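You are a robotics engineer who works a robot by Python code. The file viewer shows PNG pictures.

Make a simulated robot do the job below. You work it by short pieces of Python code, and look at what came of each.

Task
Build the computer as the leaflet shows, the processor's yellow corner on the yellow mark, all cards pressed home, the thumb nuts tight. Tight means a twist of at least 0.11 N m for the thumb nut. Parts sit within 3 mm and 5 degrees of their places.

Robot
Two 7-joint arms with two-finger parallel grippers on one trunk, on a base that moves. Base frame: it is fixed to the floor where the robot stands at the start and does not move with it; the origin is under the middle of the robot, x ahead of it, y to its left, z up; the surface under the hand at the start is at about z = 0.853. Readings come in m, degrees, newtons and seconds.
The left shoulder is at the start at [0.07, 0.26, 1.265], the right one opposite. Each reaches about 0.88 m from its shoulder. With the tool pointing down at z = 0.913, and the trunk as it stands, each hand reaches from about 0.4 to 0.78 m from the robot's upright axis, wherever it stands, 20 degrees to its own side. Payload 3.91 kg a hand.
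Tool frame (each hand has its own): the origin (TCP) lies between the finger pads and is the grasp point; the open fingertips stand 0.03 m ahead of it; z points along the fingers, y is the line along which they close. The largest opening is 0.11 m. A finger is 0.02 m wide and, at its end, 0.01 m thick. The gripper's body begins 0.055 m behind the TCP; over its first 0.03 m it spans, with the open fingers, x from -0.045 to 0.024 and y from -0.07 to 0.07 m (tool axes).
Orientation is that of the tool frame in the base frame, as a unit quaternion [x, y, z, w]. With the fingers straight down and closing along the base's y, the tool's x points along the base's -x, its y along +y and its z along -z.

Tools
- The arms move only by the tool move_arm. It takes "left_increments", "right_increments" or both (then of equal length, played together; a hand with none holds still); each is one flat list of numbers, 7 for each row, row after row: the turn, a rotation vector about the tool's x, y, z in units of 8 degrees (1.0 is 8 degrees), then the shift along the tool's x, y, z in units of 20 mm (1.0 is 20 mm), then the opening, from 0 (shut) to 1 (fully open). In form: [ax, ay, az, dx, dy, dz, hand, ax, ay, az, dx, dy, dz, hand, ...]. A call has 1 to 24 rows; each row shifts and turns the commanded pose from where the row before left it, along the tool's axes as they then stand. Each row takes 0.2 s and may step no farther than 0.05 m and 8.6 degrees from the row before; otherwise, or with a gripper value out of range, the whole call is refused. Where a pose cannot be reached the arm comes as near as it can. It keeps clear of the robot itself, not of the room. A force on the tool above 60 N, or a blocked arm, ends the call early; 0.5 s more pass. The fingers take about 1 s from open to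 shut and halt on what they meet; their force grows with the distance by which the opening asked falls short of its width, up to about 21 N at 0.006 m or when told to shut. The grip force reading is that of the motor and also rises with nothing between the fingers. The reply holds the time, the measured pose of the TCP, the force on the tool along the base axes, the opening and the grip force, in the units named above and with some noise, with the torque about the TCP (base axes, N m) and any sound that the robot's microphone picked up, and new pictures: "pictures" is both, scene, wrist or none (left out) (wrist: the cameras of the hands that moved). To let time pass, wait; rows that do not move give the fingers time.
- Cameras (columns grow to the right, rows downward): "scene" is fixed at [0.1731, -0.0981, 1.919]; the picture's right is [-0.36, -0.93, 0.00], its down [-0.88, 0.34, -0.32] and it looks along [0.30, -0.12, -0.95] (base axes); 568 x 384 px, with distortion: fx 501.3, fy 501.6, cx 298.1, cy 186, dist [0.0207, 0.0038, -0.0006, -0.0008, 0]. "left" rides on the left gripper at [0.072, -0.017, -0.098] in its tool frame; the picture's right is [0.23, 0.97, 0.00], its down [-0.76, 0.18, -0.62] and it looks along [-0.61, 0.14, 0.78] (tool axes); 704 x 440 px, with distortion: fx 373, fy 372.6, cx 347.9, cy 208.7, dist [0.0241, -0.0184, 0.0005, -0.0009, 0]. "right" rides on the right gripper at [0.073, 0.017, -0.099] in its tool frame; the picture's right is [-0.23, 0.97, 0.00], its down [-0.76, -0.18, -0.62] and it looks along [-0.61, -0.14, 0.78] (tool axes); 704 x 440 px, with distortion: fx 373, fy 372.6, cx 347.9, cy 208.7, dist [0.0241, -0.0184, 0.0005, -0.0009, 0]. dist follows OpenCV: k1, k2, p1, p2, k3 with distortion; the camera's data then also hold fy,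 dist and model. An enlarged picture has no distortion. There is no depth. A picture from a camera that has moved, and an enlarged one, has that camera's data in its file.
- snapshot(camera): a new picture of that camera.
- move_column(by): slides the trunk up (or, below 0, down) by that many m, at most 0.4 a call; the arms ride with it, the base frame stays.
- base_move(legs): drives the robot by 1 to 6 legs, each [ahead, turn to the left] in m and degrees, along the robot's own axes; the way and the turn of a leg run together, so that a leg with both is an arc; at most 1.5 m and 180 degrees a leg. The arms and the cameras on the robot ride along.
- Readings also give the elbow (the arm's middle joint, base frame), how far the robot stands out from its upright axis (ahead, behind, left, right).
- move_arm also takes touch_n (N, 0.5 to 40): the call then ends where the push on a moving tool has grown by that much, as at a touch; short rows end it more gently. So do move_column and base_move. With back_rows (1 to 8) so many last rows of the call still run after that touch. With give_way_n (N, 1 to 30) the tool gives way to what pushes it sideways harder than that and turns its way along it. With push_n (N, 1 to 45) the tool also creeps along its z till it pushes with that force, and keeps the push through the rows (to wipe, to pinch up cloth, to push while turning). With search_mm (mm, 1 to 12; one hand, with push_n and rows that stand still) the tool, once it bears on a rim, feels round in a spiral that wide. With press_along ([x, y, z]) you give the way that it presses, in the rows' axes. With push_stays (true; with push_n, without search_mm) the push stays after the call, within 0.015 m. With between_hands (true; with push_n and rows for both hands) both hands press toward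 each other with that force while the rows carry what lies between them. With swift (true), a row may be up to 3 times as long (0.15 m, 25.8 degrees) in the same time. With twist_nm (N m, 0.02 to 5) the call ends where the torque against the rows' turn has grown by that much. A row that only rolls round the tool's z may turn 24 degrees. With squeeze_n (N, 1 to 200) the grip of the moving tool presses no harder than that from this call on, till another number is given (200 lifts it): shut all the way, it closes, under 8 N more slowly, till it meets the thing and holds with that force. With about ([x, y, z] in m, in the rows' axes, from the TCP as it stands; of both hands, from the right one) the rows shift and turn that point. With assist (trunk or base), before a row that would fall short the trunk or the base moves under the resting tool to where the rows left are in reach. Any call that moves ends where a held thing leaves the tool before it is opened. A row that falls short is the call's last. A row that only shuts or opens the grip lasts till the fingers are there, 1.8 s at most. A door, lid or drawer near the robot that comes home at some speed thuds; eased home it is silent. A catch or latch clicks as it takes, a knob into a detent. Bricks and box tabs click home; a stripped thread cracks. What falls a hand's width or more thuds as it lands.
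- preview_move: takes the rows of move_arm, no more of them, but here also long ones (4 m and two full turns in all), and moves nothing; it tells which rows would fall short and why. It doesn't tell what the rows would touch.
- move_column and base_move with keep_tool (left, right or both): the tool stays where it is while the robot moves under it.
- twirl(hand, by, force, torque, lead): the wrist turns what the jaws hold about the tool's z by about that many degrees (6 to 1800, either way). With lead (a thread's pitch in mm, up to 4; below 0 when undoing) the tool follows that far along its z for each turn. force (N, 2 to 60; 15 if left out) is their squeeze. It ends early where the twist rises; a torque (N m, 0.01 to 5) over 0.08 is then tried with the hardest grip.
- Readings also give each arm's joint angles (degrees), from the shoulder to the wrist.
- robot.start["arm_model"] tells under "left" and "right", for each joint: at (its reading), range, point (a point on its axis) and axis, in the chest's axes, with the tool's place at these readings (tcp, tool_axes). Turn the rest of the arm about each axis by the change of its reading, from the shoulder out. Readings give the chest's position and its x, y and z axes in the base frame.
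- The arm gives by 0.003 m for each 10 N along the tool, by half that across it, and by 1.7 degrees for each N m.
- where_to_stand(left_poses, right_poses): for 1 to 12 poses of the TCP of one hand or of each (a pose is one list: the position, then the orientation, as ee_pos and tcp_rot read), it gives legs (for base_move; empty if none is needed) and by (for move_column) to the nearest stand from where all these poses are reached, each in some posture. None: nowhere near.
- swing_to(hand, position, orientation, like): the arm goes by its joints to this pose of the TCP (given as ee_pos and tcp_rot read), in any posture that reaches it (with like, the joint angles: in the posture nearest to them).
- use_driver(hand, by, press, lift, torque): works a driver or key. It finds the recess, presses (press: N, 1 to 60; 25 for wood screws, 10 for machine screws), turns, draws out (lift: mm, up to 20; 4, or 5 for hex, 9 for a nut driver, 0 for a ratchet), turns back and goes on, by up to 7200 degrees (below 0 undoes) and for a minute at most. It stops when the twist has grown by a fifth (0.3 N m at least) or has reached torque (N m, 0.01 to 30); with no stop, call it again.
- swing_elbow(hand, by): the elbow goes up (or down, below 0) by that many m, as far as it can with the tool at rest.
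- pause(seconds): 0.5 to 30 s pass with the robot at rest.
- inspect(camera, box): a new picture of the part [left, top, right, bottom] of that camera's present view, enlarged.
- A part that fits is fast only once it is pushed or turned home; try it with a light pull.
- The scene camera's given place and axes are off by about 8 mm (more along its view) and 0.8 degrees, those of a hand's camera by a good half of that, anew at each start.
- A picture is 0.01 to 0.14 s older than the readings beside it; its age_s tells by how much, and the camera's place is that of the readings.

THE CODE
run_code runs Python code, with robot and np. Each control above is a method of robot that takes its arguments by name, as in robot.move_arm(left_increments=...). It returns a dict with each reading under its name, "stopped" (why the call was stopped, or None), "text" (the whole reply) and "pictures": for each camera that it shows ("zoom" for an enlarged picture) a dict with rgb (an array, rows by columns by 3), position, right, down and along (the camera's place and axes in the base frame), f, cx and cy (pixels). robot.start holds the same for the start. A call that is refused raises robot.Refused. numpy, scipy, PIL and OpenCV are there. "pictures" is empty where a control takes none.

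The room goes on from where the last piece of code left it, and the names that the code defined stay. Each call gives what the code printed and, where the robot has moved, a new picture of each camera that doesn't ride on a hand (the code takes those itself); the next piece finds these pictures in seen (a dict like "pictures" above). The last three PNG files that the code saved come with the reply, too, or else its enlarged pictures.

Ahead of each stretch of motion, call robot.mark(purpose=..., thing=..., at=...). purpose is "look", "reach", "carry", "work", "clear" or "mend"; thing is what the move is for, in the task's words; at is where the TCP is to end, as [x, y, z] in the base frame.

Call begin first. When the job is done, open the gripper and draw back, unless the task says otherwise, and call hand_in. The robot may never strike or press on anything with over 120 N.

Request:
begin()

```text
The code runs in /workdir/runs/start0.
time_s: 0.0
left_ee_pos: [0.3123, -0.0494, 1.1778]
left_tcp_rot: [0.0, 1.0, 0.0, -0.001]
left_wrist_force: [0.8, 0.1, 0.0]
left_torque: [0.02, -0.01, 0.02]
left_gripper_width: 0.1097
left_grasp_force: 0.1
left_joint angles: [121.9, -6.9, -82.7, 116.3, -77.3, 29.4, -141.3]
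left_elbow: [0.3853, 0.184, 1.4653]
right_ee_pos: [0.3531, -0.5252, 1.1445]
right_tcp_rot: [0.0, 1.0, 0.0, 0.0]
right_wrist_force: [-0.5, 0.5, 0.0]
right_torque: [-0.01, 0.02, 0.03]
right_gripper_width: 0.1102
right_grasp_force: 0.0
right_joint angles: [-6.3, 119.6, 6.6, 119.6, -73.9, 24.9, 126.6]
right_elbow: [0.119, -0.5869, 1.4515]
trunk travel left (down, up): [-0.775, 0.165]
robot x, y, heading: [-0.0045, -0.0003, -0.2]
stands out: [0.468, 0.284, 0.323, 0.671]
chest position: [0.0014, -0.0009, 1.2644]
chest axes: [[1.0, 0.0, -0.0001], [0.0, 1.0, 0.0003], [0.0001, -0.0003, 1.0]]
at 0 s; pictures: scene
```

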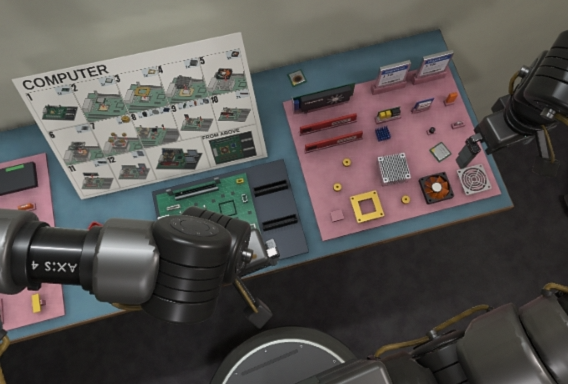

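```python
from PIL import Image
import cv2, json
print(robot.start.keys())
print({k:(v if k!='rgb' else v.shape) for k,v in robot.start['pictures']['scene'].items()})
def save(p,name):
    Image.fromarray(p['rgb']).save(name)
r=robot.inspect(camera='scene',box=[10,25,280,205]); save(r['pictures']['zoom'],'a.png'); print(r['text'])
r=robot.inspect(camera='scene',box=[270,30,520,250]); save(r['pictures']['zoom'],'b.png')
r=robot.inspect(camera='scene',box=[140,150,320,280]); save(r['pictures']['zoom'],'c.png')
print(r['pictures']['zoom']['rgb'].shape)
print(robot.start['arm_model'])
```

```text
dict_keys(['stopped', 'text', 'time_s', 'left_ee_pos', 'left_tcp_rot', 'left_wrist_force', 'left_torque', 'left_gripper_width', 'left_grasp_force', 'left_joint angles', 'left_elbow', 'right_ee_pos', 'right_tcp_rot', 'right_wrist_force', 'right_torque', 'right_gripper_width', 'right_grasp_force', 'right_joint angles', 'right_elbow', 'trunk travel left (down, up)', 'robot x, y, heading', 'stands out', 'chest position', 'chest axes', 'pictures', 'arm_model'])
{'position': array([ 0.1731, -0.0981,  1.919 ]), 'right': array([-0.3602, -0.9329,  0.    ]), 'down': array([-0.8834,  0.3411, -0.3214]), 'along': array([ 0.2998, -0.1158, -0.947 ]), 'f': 501.3, 'cx': 298.1, 'cy': 186.0, 'fy': 501.6, 'dist': array([ 0.0207,  0.0038, -0.0006, -0.0008,  0.    ]), 'model': 'radial', 'age_s': 0.085, 'rgb': (384, 568, 3)}
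2.12 times; it has an f, cx and cy of its own
(383, 568, 3)
{'left': {'at': [121.89, -6.9, -82.67, 116.33, -77.28, 29.36, -141.34], 'range': [[-66.0, 170.0], [-23.0, 147.0], [-147.0, 147.0], [2.0, 144.0], [-84.0, 84.0], [-115.0, 115.0], [-172.0, 172.0]], 'point': [[0.0698, 0.1881, 0.0], [0.0698, 0.2605, 0.0], [0.1655, 0.2469, 0.0596], [0.3836, 0.1846, 0.1999], [0.2828, -0.0248, 0.1706], [0.3125, -0.0485, 0.1031], [0.3125, -0.0485, 0.0481]], 'axis': [[0.0, -1.0, 0.0003], [-0.5283, 0.0002, 0.849], [-0.8429, 0.12, -0.5246], [0.511, -0.1269, -0.8501], [-0.6807, 0.5443, -0.4904], [0.6246, 0.7809, -0.0002], [0.0001, 0.0002, 1.0]], 'slides': [False, False, False, False, False, False, False], 'tcp': [0.3125, -0.0486, -0.0869], 'tool_axes': [[-1.0, -0.0001, 0.0001], [-0.0001, 1.0, -0.0002], [-0.0001, -0.0002, -1.0]]}, 'right': {'at': [-6.33, 119.56, 6.57, 119.58, -73.91, 24.91, 126.56], 'range': [[-66.0, 170.0], [-23.0, 147.0], [-147.0, 147.0], [2.0, 144.0], [-84.0, 84.0], [-115.0, 115.0], [-172.0, 172.0]], 'point': [[0.0698, -0.1874, 0.0001], [0.0698, -0.2598, 0.0002], [0.076, -0.3585, 0.0558], [0.1214, -0.5871, 0.1855], [0.3334, -0.4987, 0.1402], [0.3528, -0.525, 0.0699], [0.3528, -0.525, 0.0149]], 'axis': [[0.0, -1.0, 0.0003], [-0.9939, 0.0, 0.1101], [0.0543, -0.8697, 0.4906], [-0.0186, 0.4904, 0.8713], [0.5401, -0.7284, 0.4215], [0.8033, 0.5956, 0.0], [0.0002, -0.0003, -1.0]], 'slides': [False, False, False, False, False, False, False], 'tcp': [0.3529, -0.525, -0.1201], 'tool_axes': [[-1.0, 0.0001, -0.0002], [0.0001, 1.0, -0.0003], [0.0002, -0.0003, -1.0]]}}
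at 0 s; pictures: a.png, b.png, c.png
```

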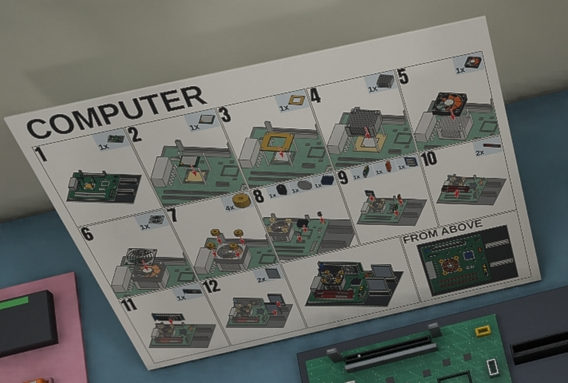

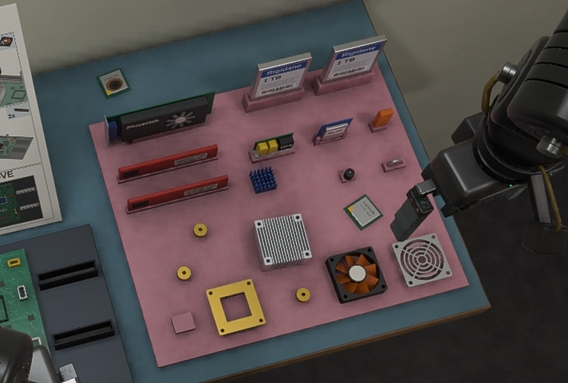

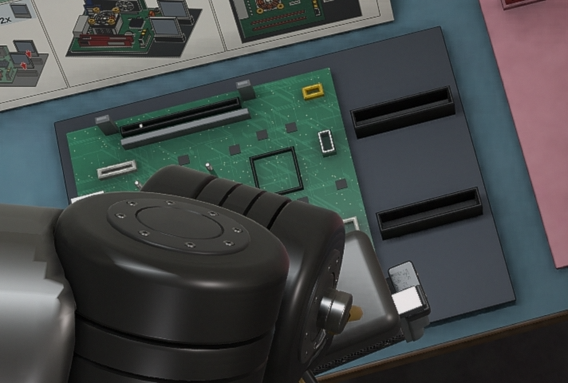

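```python
def zoom(cam,box,name=None,scale=1):
    r=robot.inspect(camera=cam,box=[int(b) for b in box]); p=r['pictures']['zoom']
    if name:
        im=Image.fromarray(p['rgb'])
        if scale!=1: im=im.resize((int(im.width*scale),int(im.height*scale)),Image.LANCZOS)
        im.save(name)
    return p
zoom('scene',[22,72,117,136],'a.png',2)
zoom('scene',[108,55,203,119],'b.png',2)
zoom('scene',[170,45,265,109],'c.png',2)
```

```text
at 0 s; pictures: a.png, b.png, c.png
```

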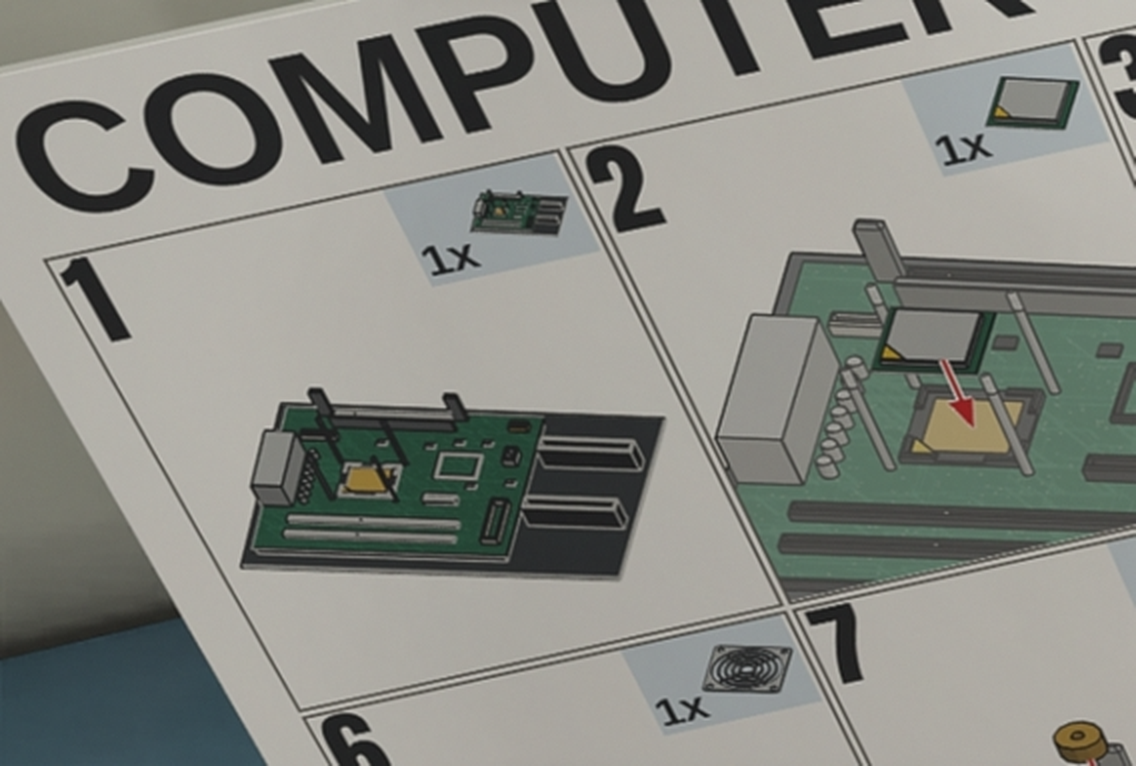

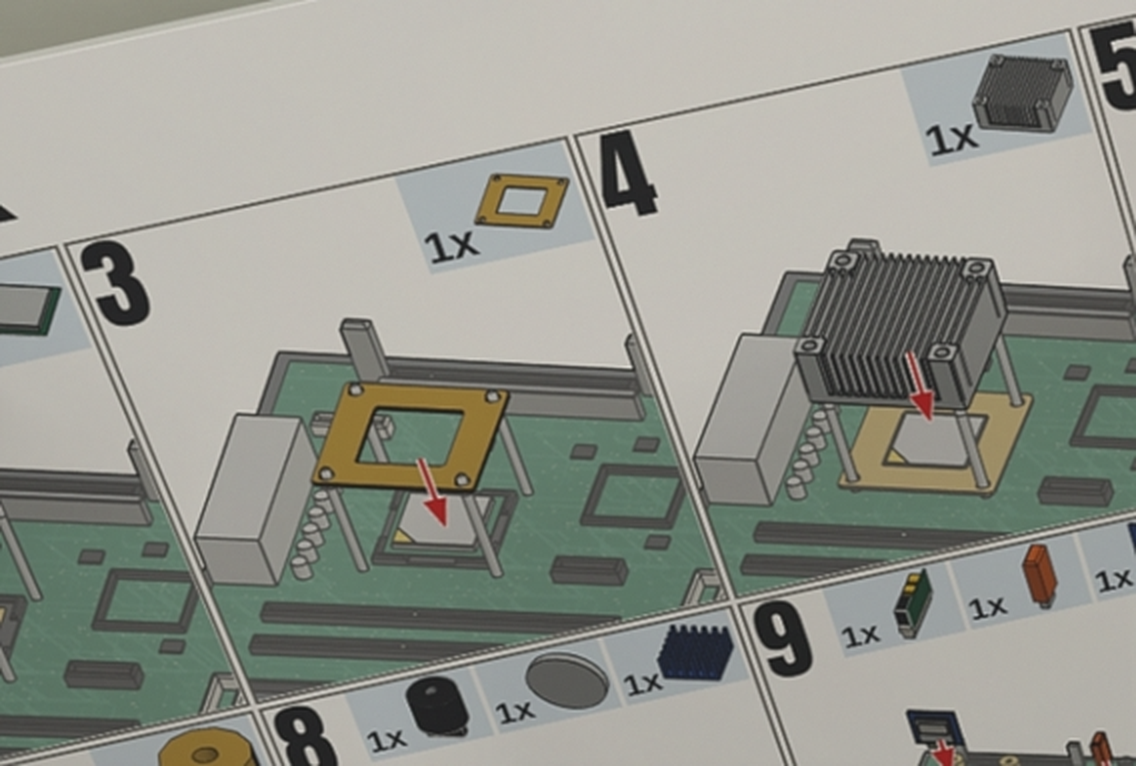

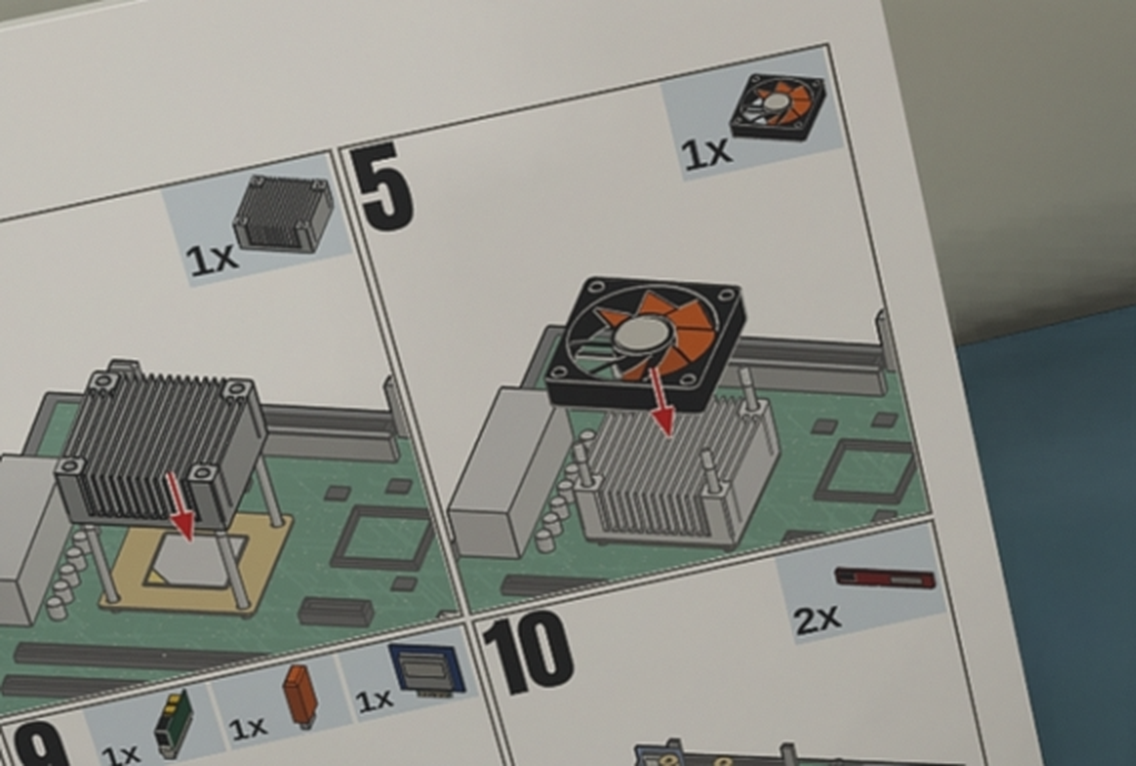

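```python
zoom('scene',[42,112,137,176],'a.png',2)
zoom('scene',[112,100,207,164],'b.png',2)
zoom('scene',[170,85,265,149],'c.png',2)
```

```text
at 0 s; pictures: a.png, b.png, c.png
```

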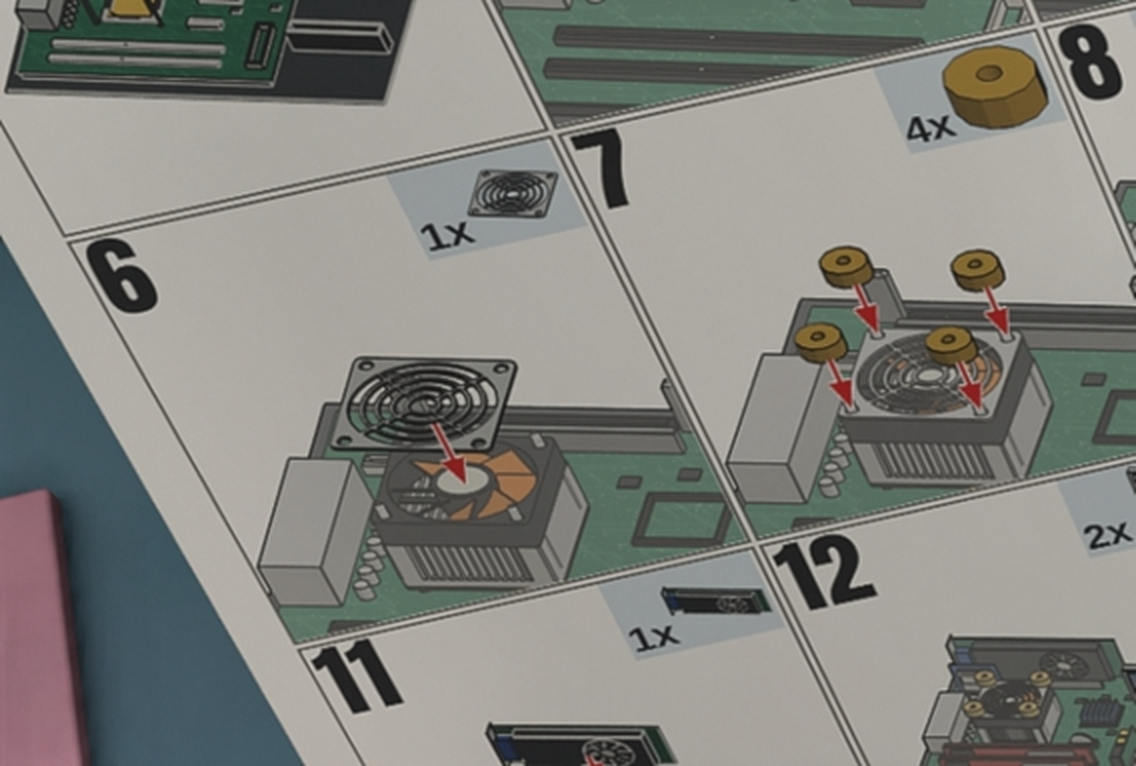

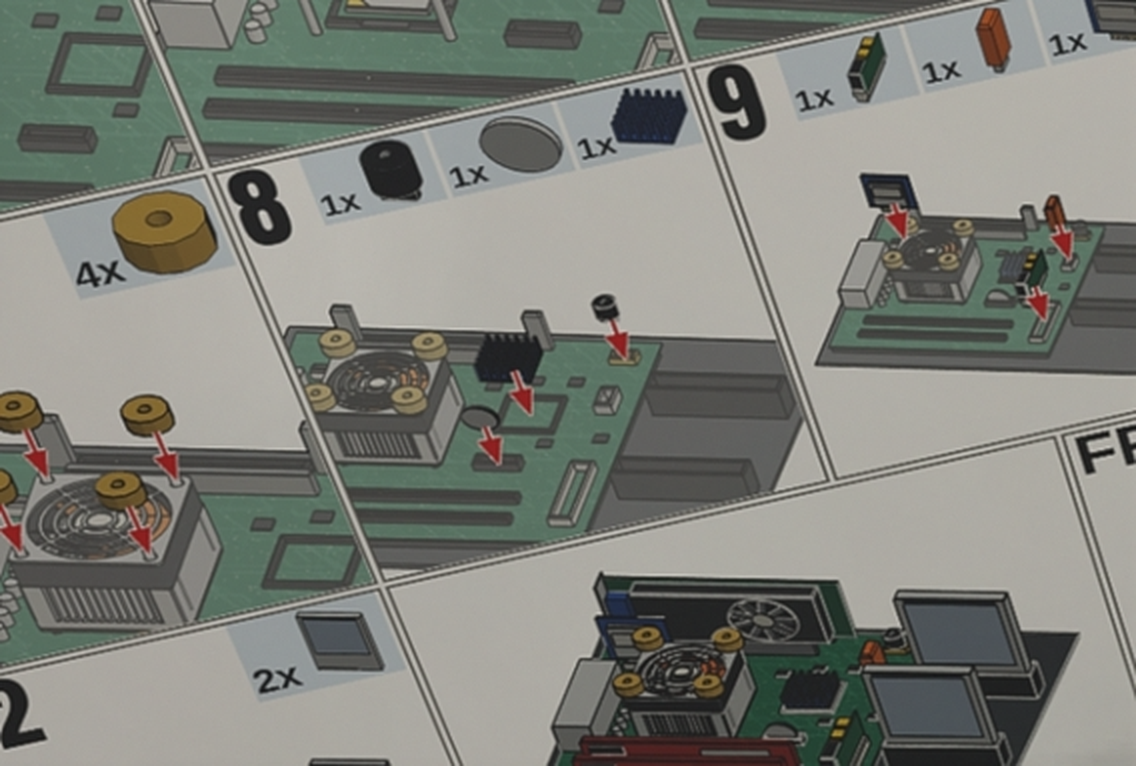

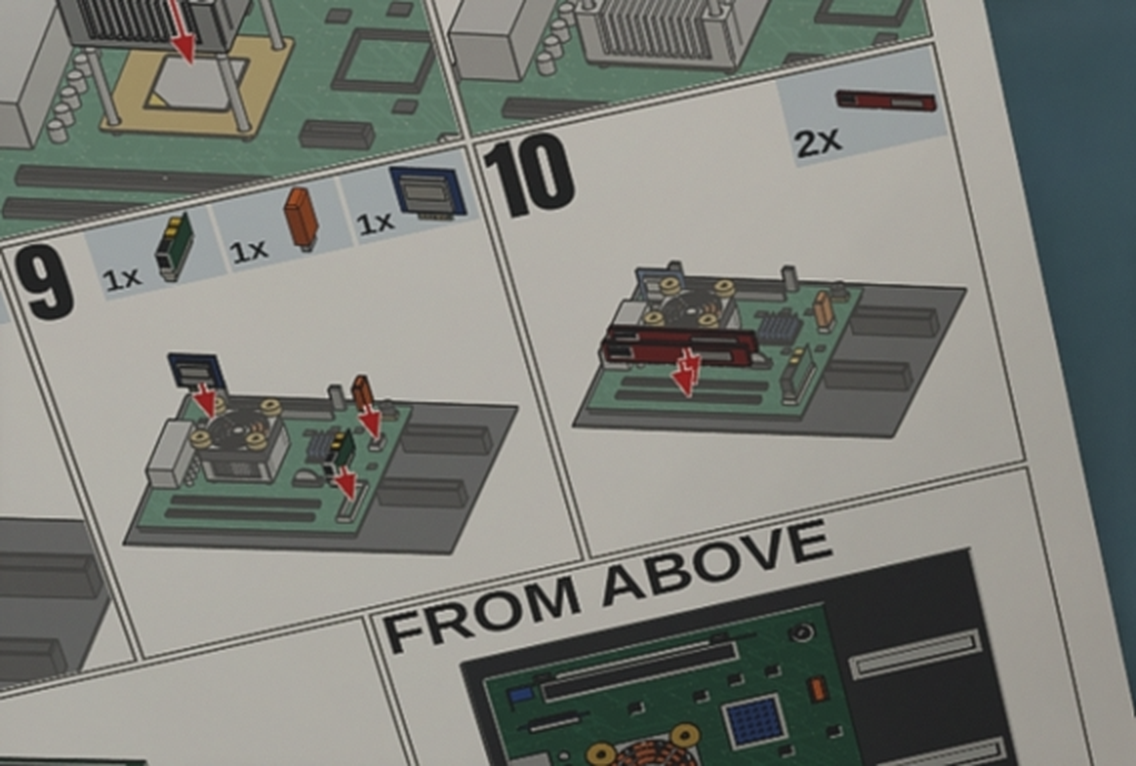

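```python
zoom('scene',[62,145,157,209],'a.png',2)
zoom('scene',[130,130,225,194],'b.png',2)
zoom('scene',[185,118,280,182],'c.png',2)
```

```text
at 0 s; pictures: a.png, b.png, c.png
```

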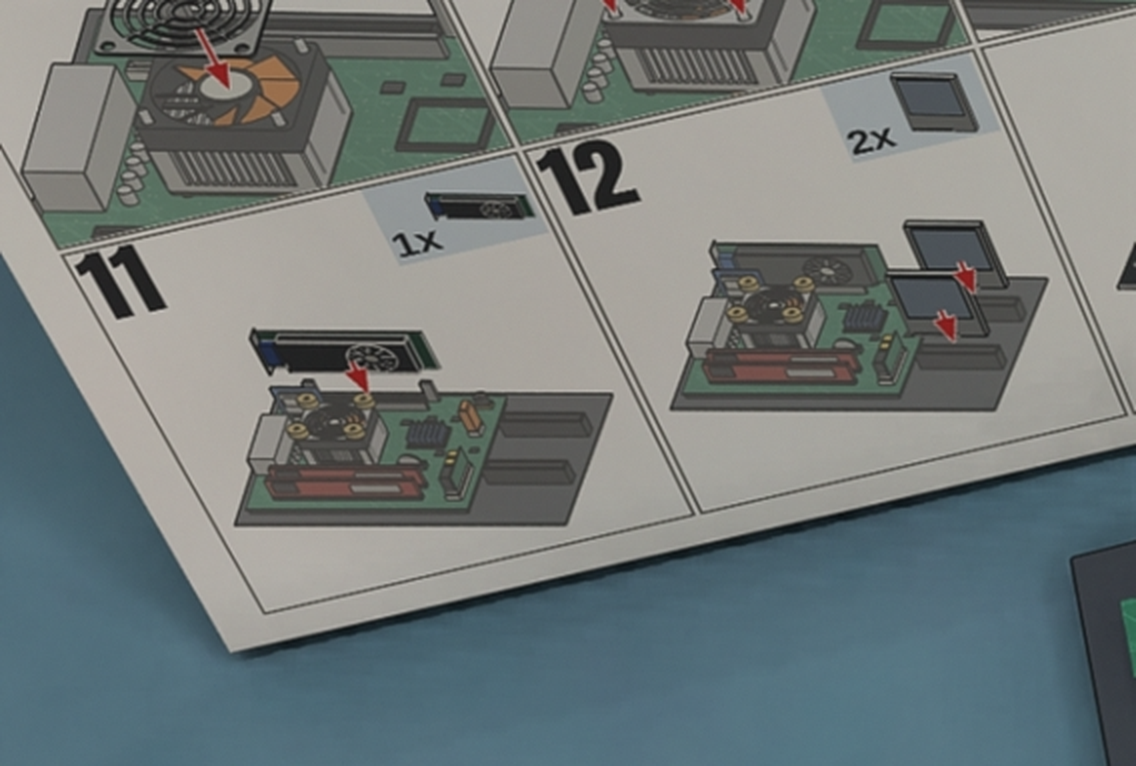

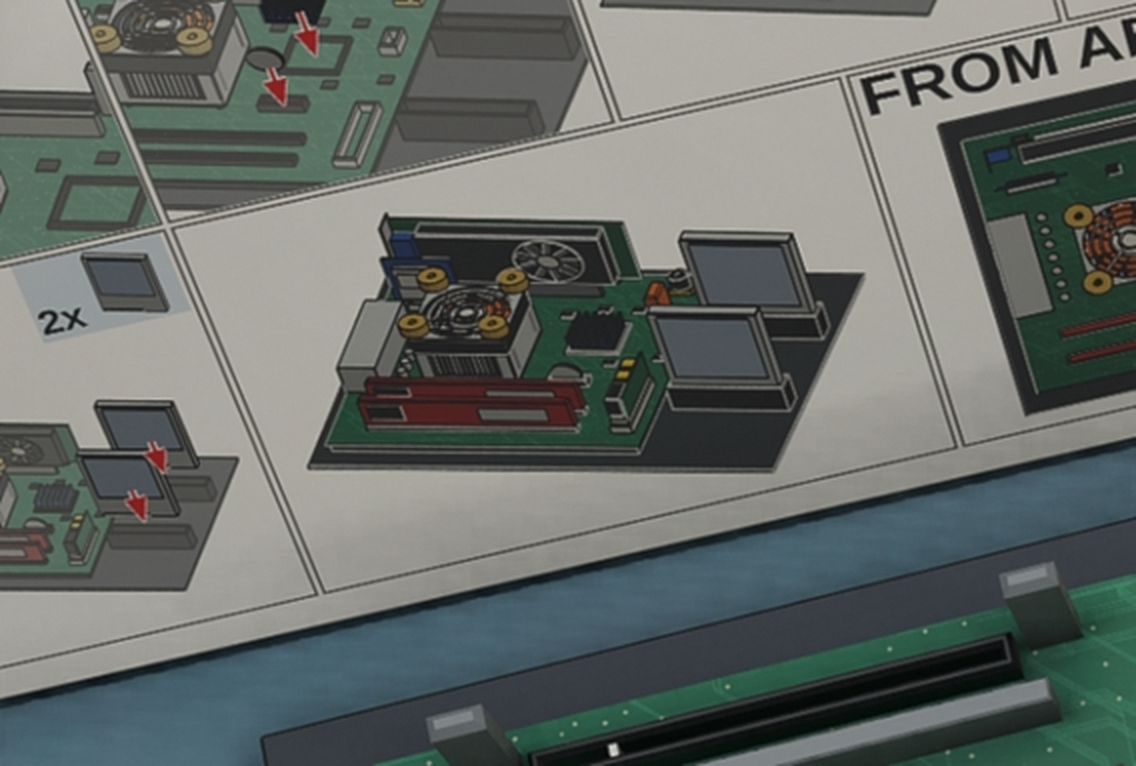

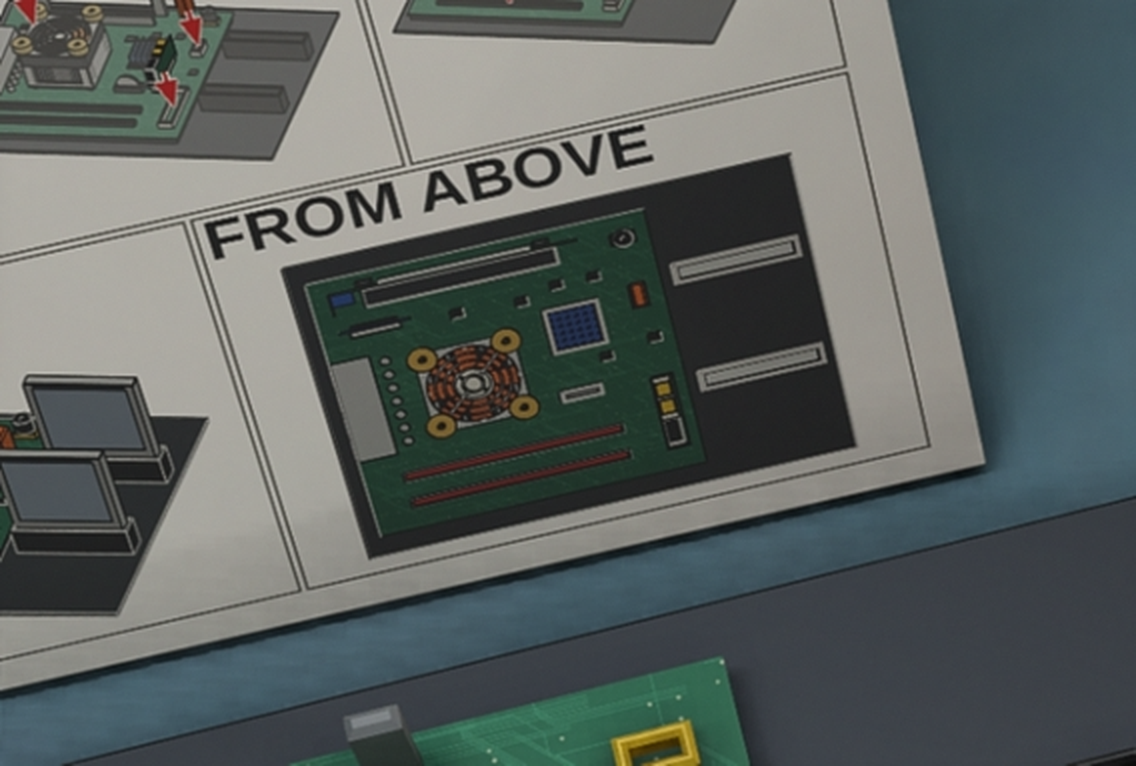

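```python
zoom('scene',[285,65,380,129],'a.png',2)
zoom('scene',[365,45,465,112],'b.png',2)
zoom('scene',[370,90,470,157],'c.png',2)
```

```text
at 0 s; pictures: a.png, b.png, c.png
```

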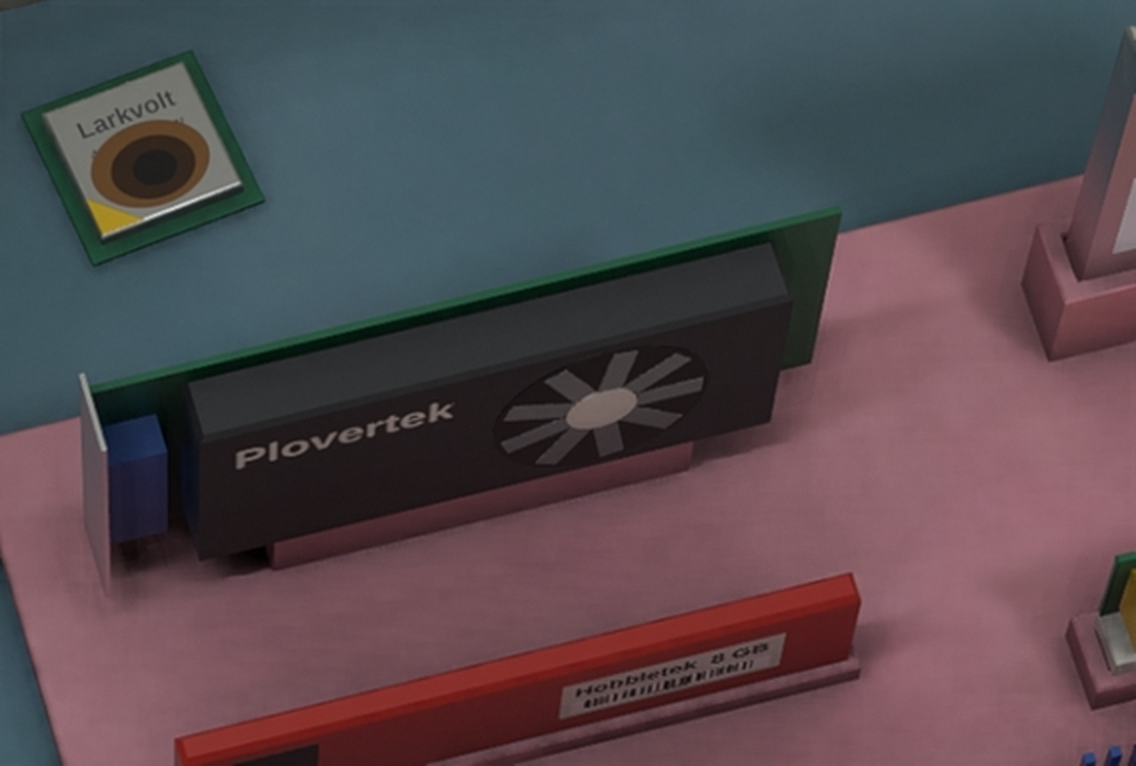

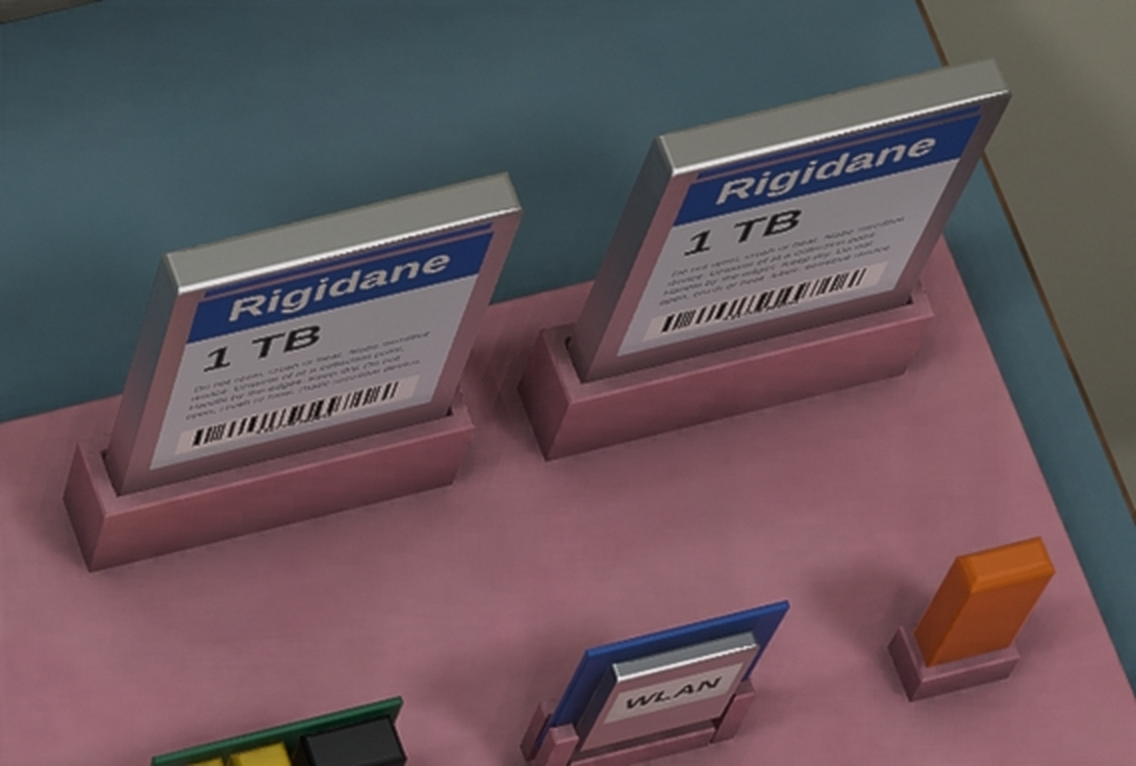

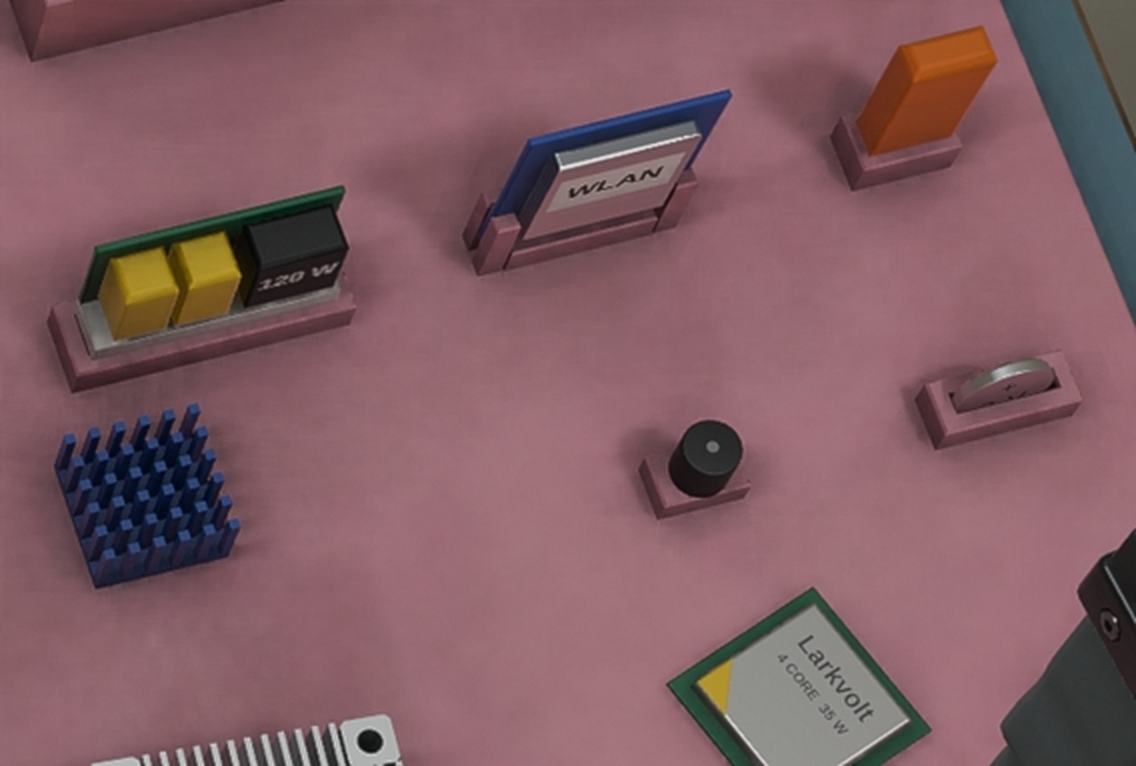

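```python
zoom('scene',[320,150,430,230],'a.png',2)
zoom('scene',[400,135,505,215],'b.png',2)
zoom('scene',[0,140,200,345],'c.png',2)
```

```text
at 0 s; pictures: a.png, b.png, c.png
```

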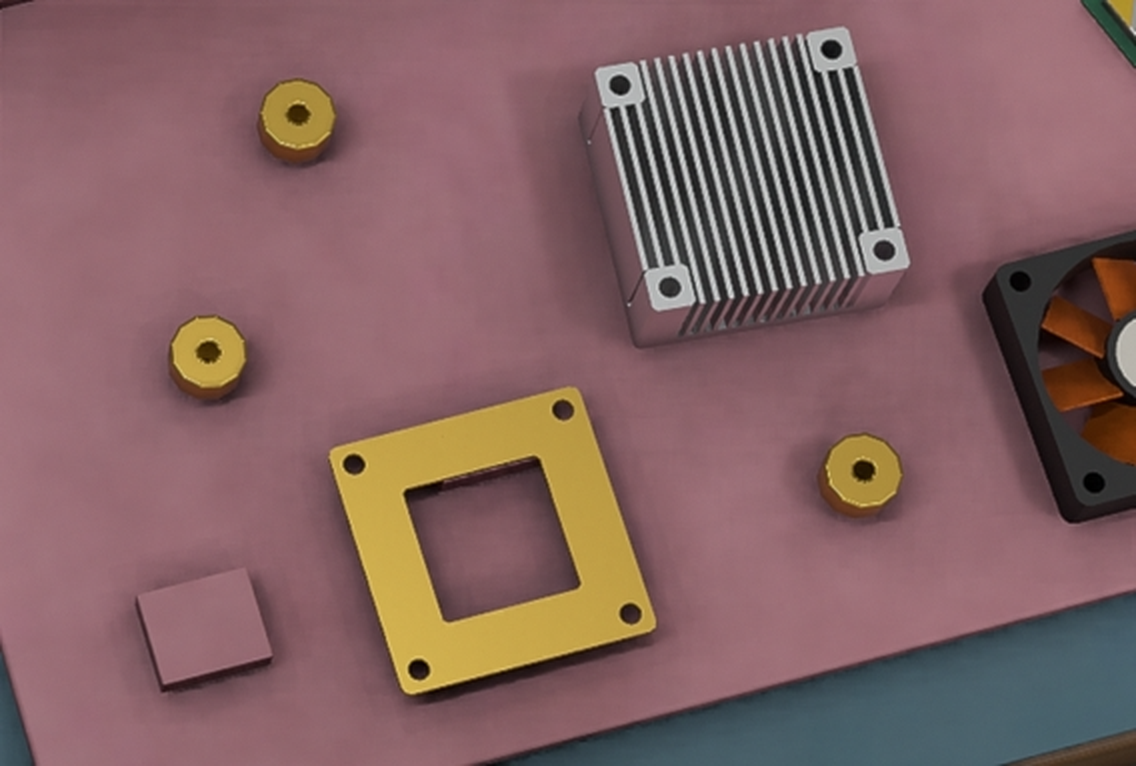

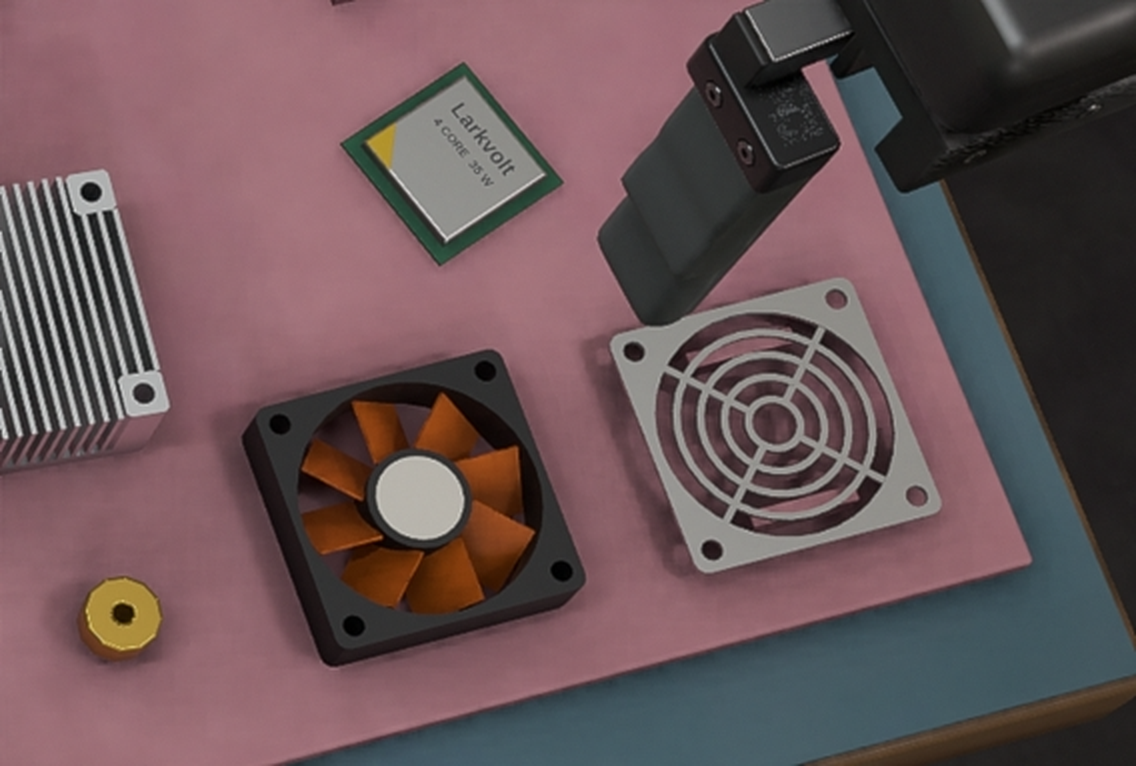

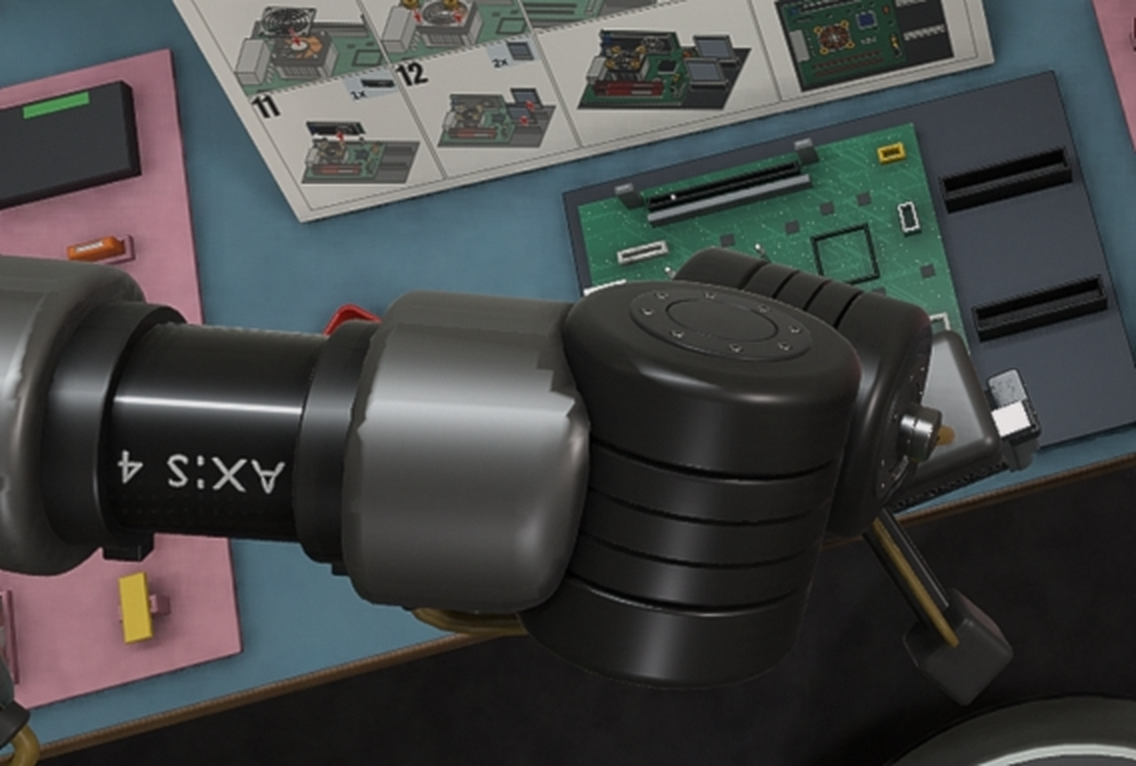

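```python
def snap(cam,name=None,scale=1):
    r=robot.snapshot(camera=cam); p=r['pictures'][cam]
    if name:
        im=Image.fromarray(p['rgb'])
        if scale!=1: im=im.resize((int(im.width*scale),int(im.height*scale)),Image.LANCZOS)
        im.save(name)
    return p
L0=snap('left','a.png',1.7); R0=snap('right','b.png',1.7)
for p in (L0,R0): print({k:(v if k!='rgb' else v.shape) for k,v in p.items()})
```

```text
{'position': array([ 0.2413, -0.0661,  1.2751]), 'right': array([-0.2275,  0.9738,  0.0012]), 'down': array([0.7616, 0.1772, 0.6234]), 'along': array([ 0.6068,  0.1427, -0.7819]), 'f': 373.0, 'cx': 347.9, 'cy': 208.7, 'fy': 372.6, 'dist': array([ 0.0241, -0.0184,  0.0005, -0.0009,  0.    ]), 'model': 'radial', 'age_s': 0.028, 'rgb': (440, 704, 3)}
{'position': array([ 0.2805, -0.5094,  1.244 ]), 'right': array([ 2.265e-01,  9.740e-01, -4.000e-04]), 'down': array([ 0.7626, -0.1771,  0.6221]), 'along': array([ 0.6059, -0.1412, -0.7829]), 'f': 373.0, 'cx': 347.9, 'cy': 208.7, 'fy': 372.6, 'dist': array([ 0.0241, -0.0184,  0.0005, -0.0009,  0.    ]), 'model': 'radial', 'age_s': 0.05, 'rgb': (440, 704, 3)}
at 0 s; pictures: a.png, b.png
```

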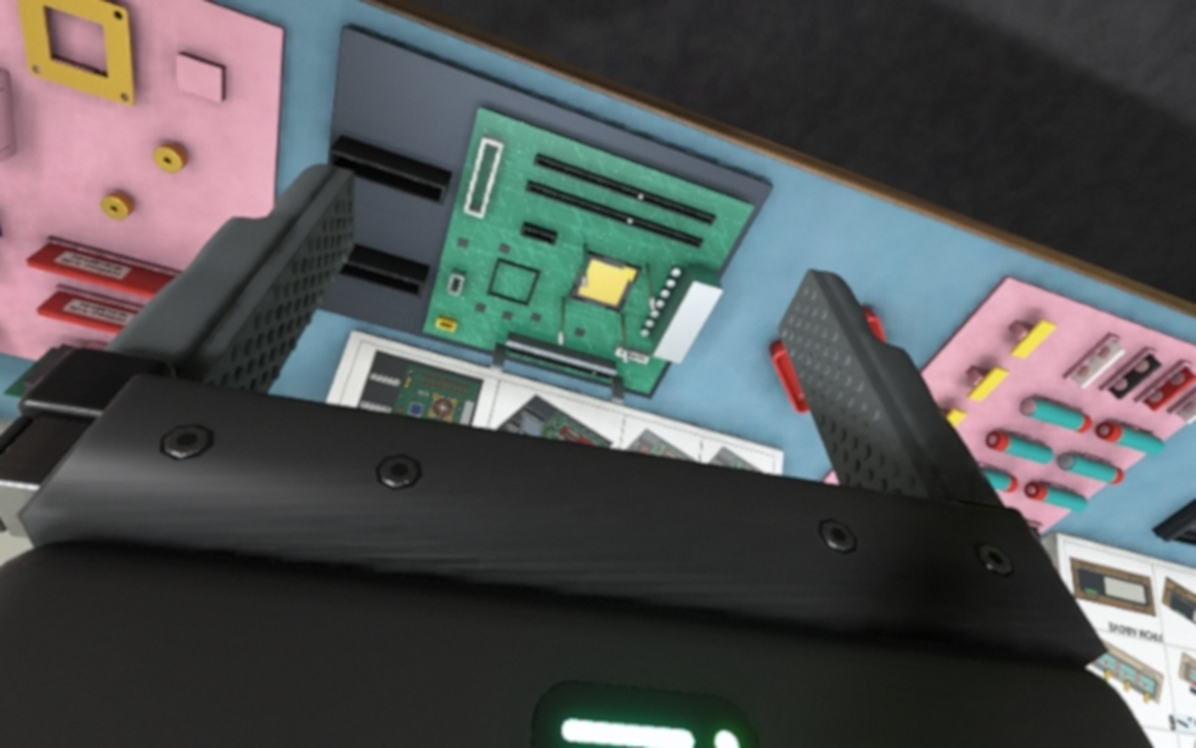

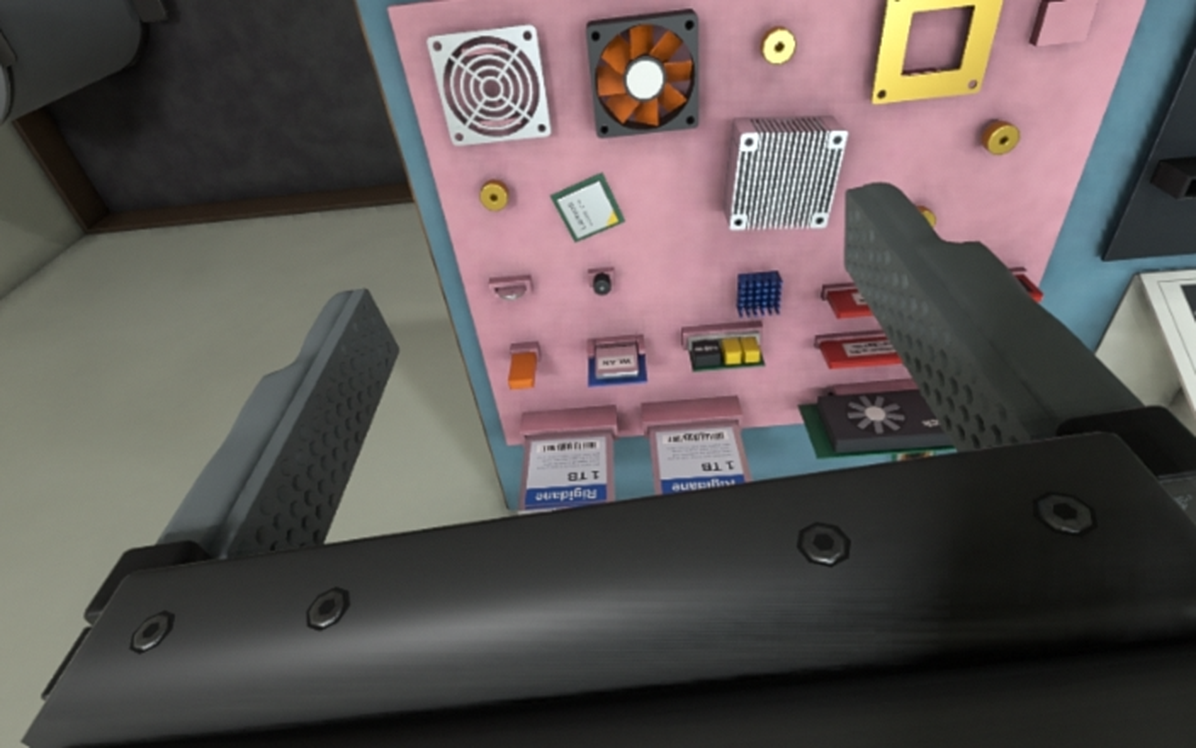

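```python
from scipy.spatial.transform import Rotation as Rot
from scipy.optimize import least_squares
np.set_printoptions(precision=4,suppress=True,linewidth=160)
z=zoom('scene',[400,135,505,215]); print({k:(v if k!='rgb' else v.shape) for k,v in z.items()})
z=zoom('right',[240,0,440,150],'a.png',1.5); print({k:(v if k!='rgb' else v.shape) for k,v in z.items()})
z=zoom('left',[240,50,470,240],'b.png',1.7); print({k:(v if k!='rgb' else v.shape) for k,v in z.items()})
z=zoom('left',[310,115,430,215],'c.png',1.7); print({k:(v if k!='rgb' else v.shape) for k,v in z.items()})
```

```text
{'position': array([ 0.1731, -0.0981,  1.919 ]), 'right': array([-0.3602, -0.9329,  0.    ]), 'down': array([-0.8834,  0.3411, -0.3214]), 'along': array([ 0.2998, -0.1158, -0.947 ]), 'f': 2402.2, 'cx': -454.7, 'cy': 243.8, 'age_s': 0.085, 'rgb': (383, 568, 3)}
{'position': array([ 0.2805, -0.5094,  1.244 ]), 'right': array([ 0.2265,  0.974 , -0.0004]), 'down': array([ 0.7626, -0.1771,  0.6221]), 'along': array([ 0.6059, -0.1412, -0.7829]), 'f': 1103.1, 'cx': 374.9, 'cy': 614.9, 'age_s': 0.05, 'rgb': (442, 704, 3)}
{'position': array([ 0.2413, -0.0661,  1.2751]), 'right': array([-0.2275,  0.9738,  0.0012]), 'down': array([0.7616, 0.1772, 0.6234]), 'along': array([ 0.6068,  0.1427, -0.7819]), 'f': 868.1, 'cx': 335.3, 'cy': 368.6, 'age_s': 0.028, 'rgb': (442, 704, 3)}
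{'position': array([ 0.2413, -0.0661,  1.2751]), 'right': array([-0.2275,  0.9738,  0.0012]), 'down': array([0.7616, 0.1772, 0.6234]), 'along': array([ 0.6068,  0.1427, -0.7819]), 'f': 1646.3, 'cx': 254.5, 'cy': 413.7, 'age_s': 0.028, 'rgb': (442, 704, 3)}
at 0 s; pictures: a.png, b.png, c.png
```

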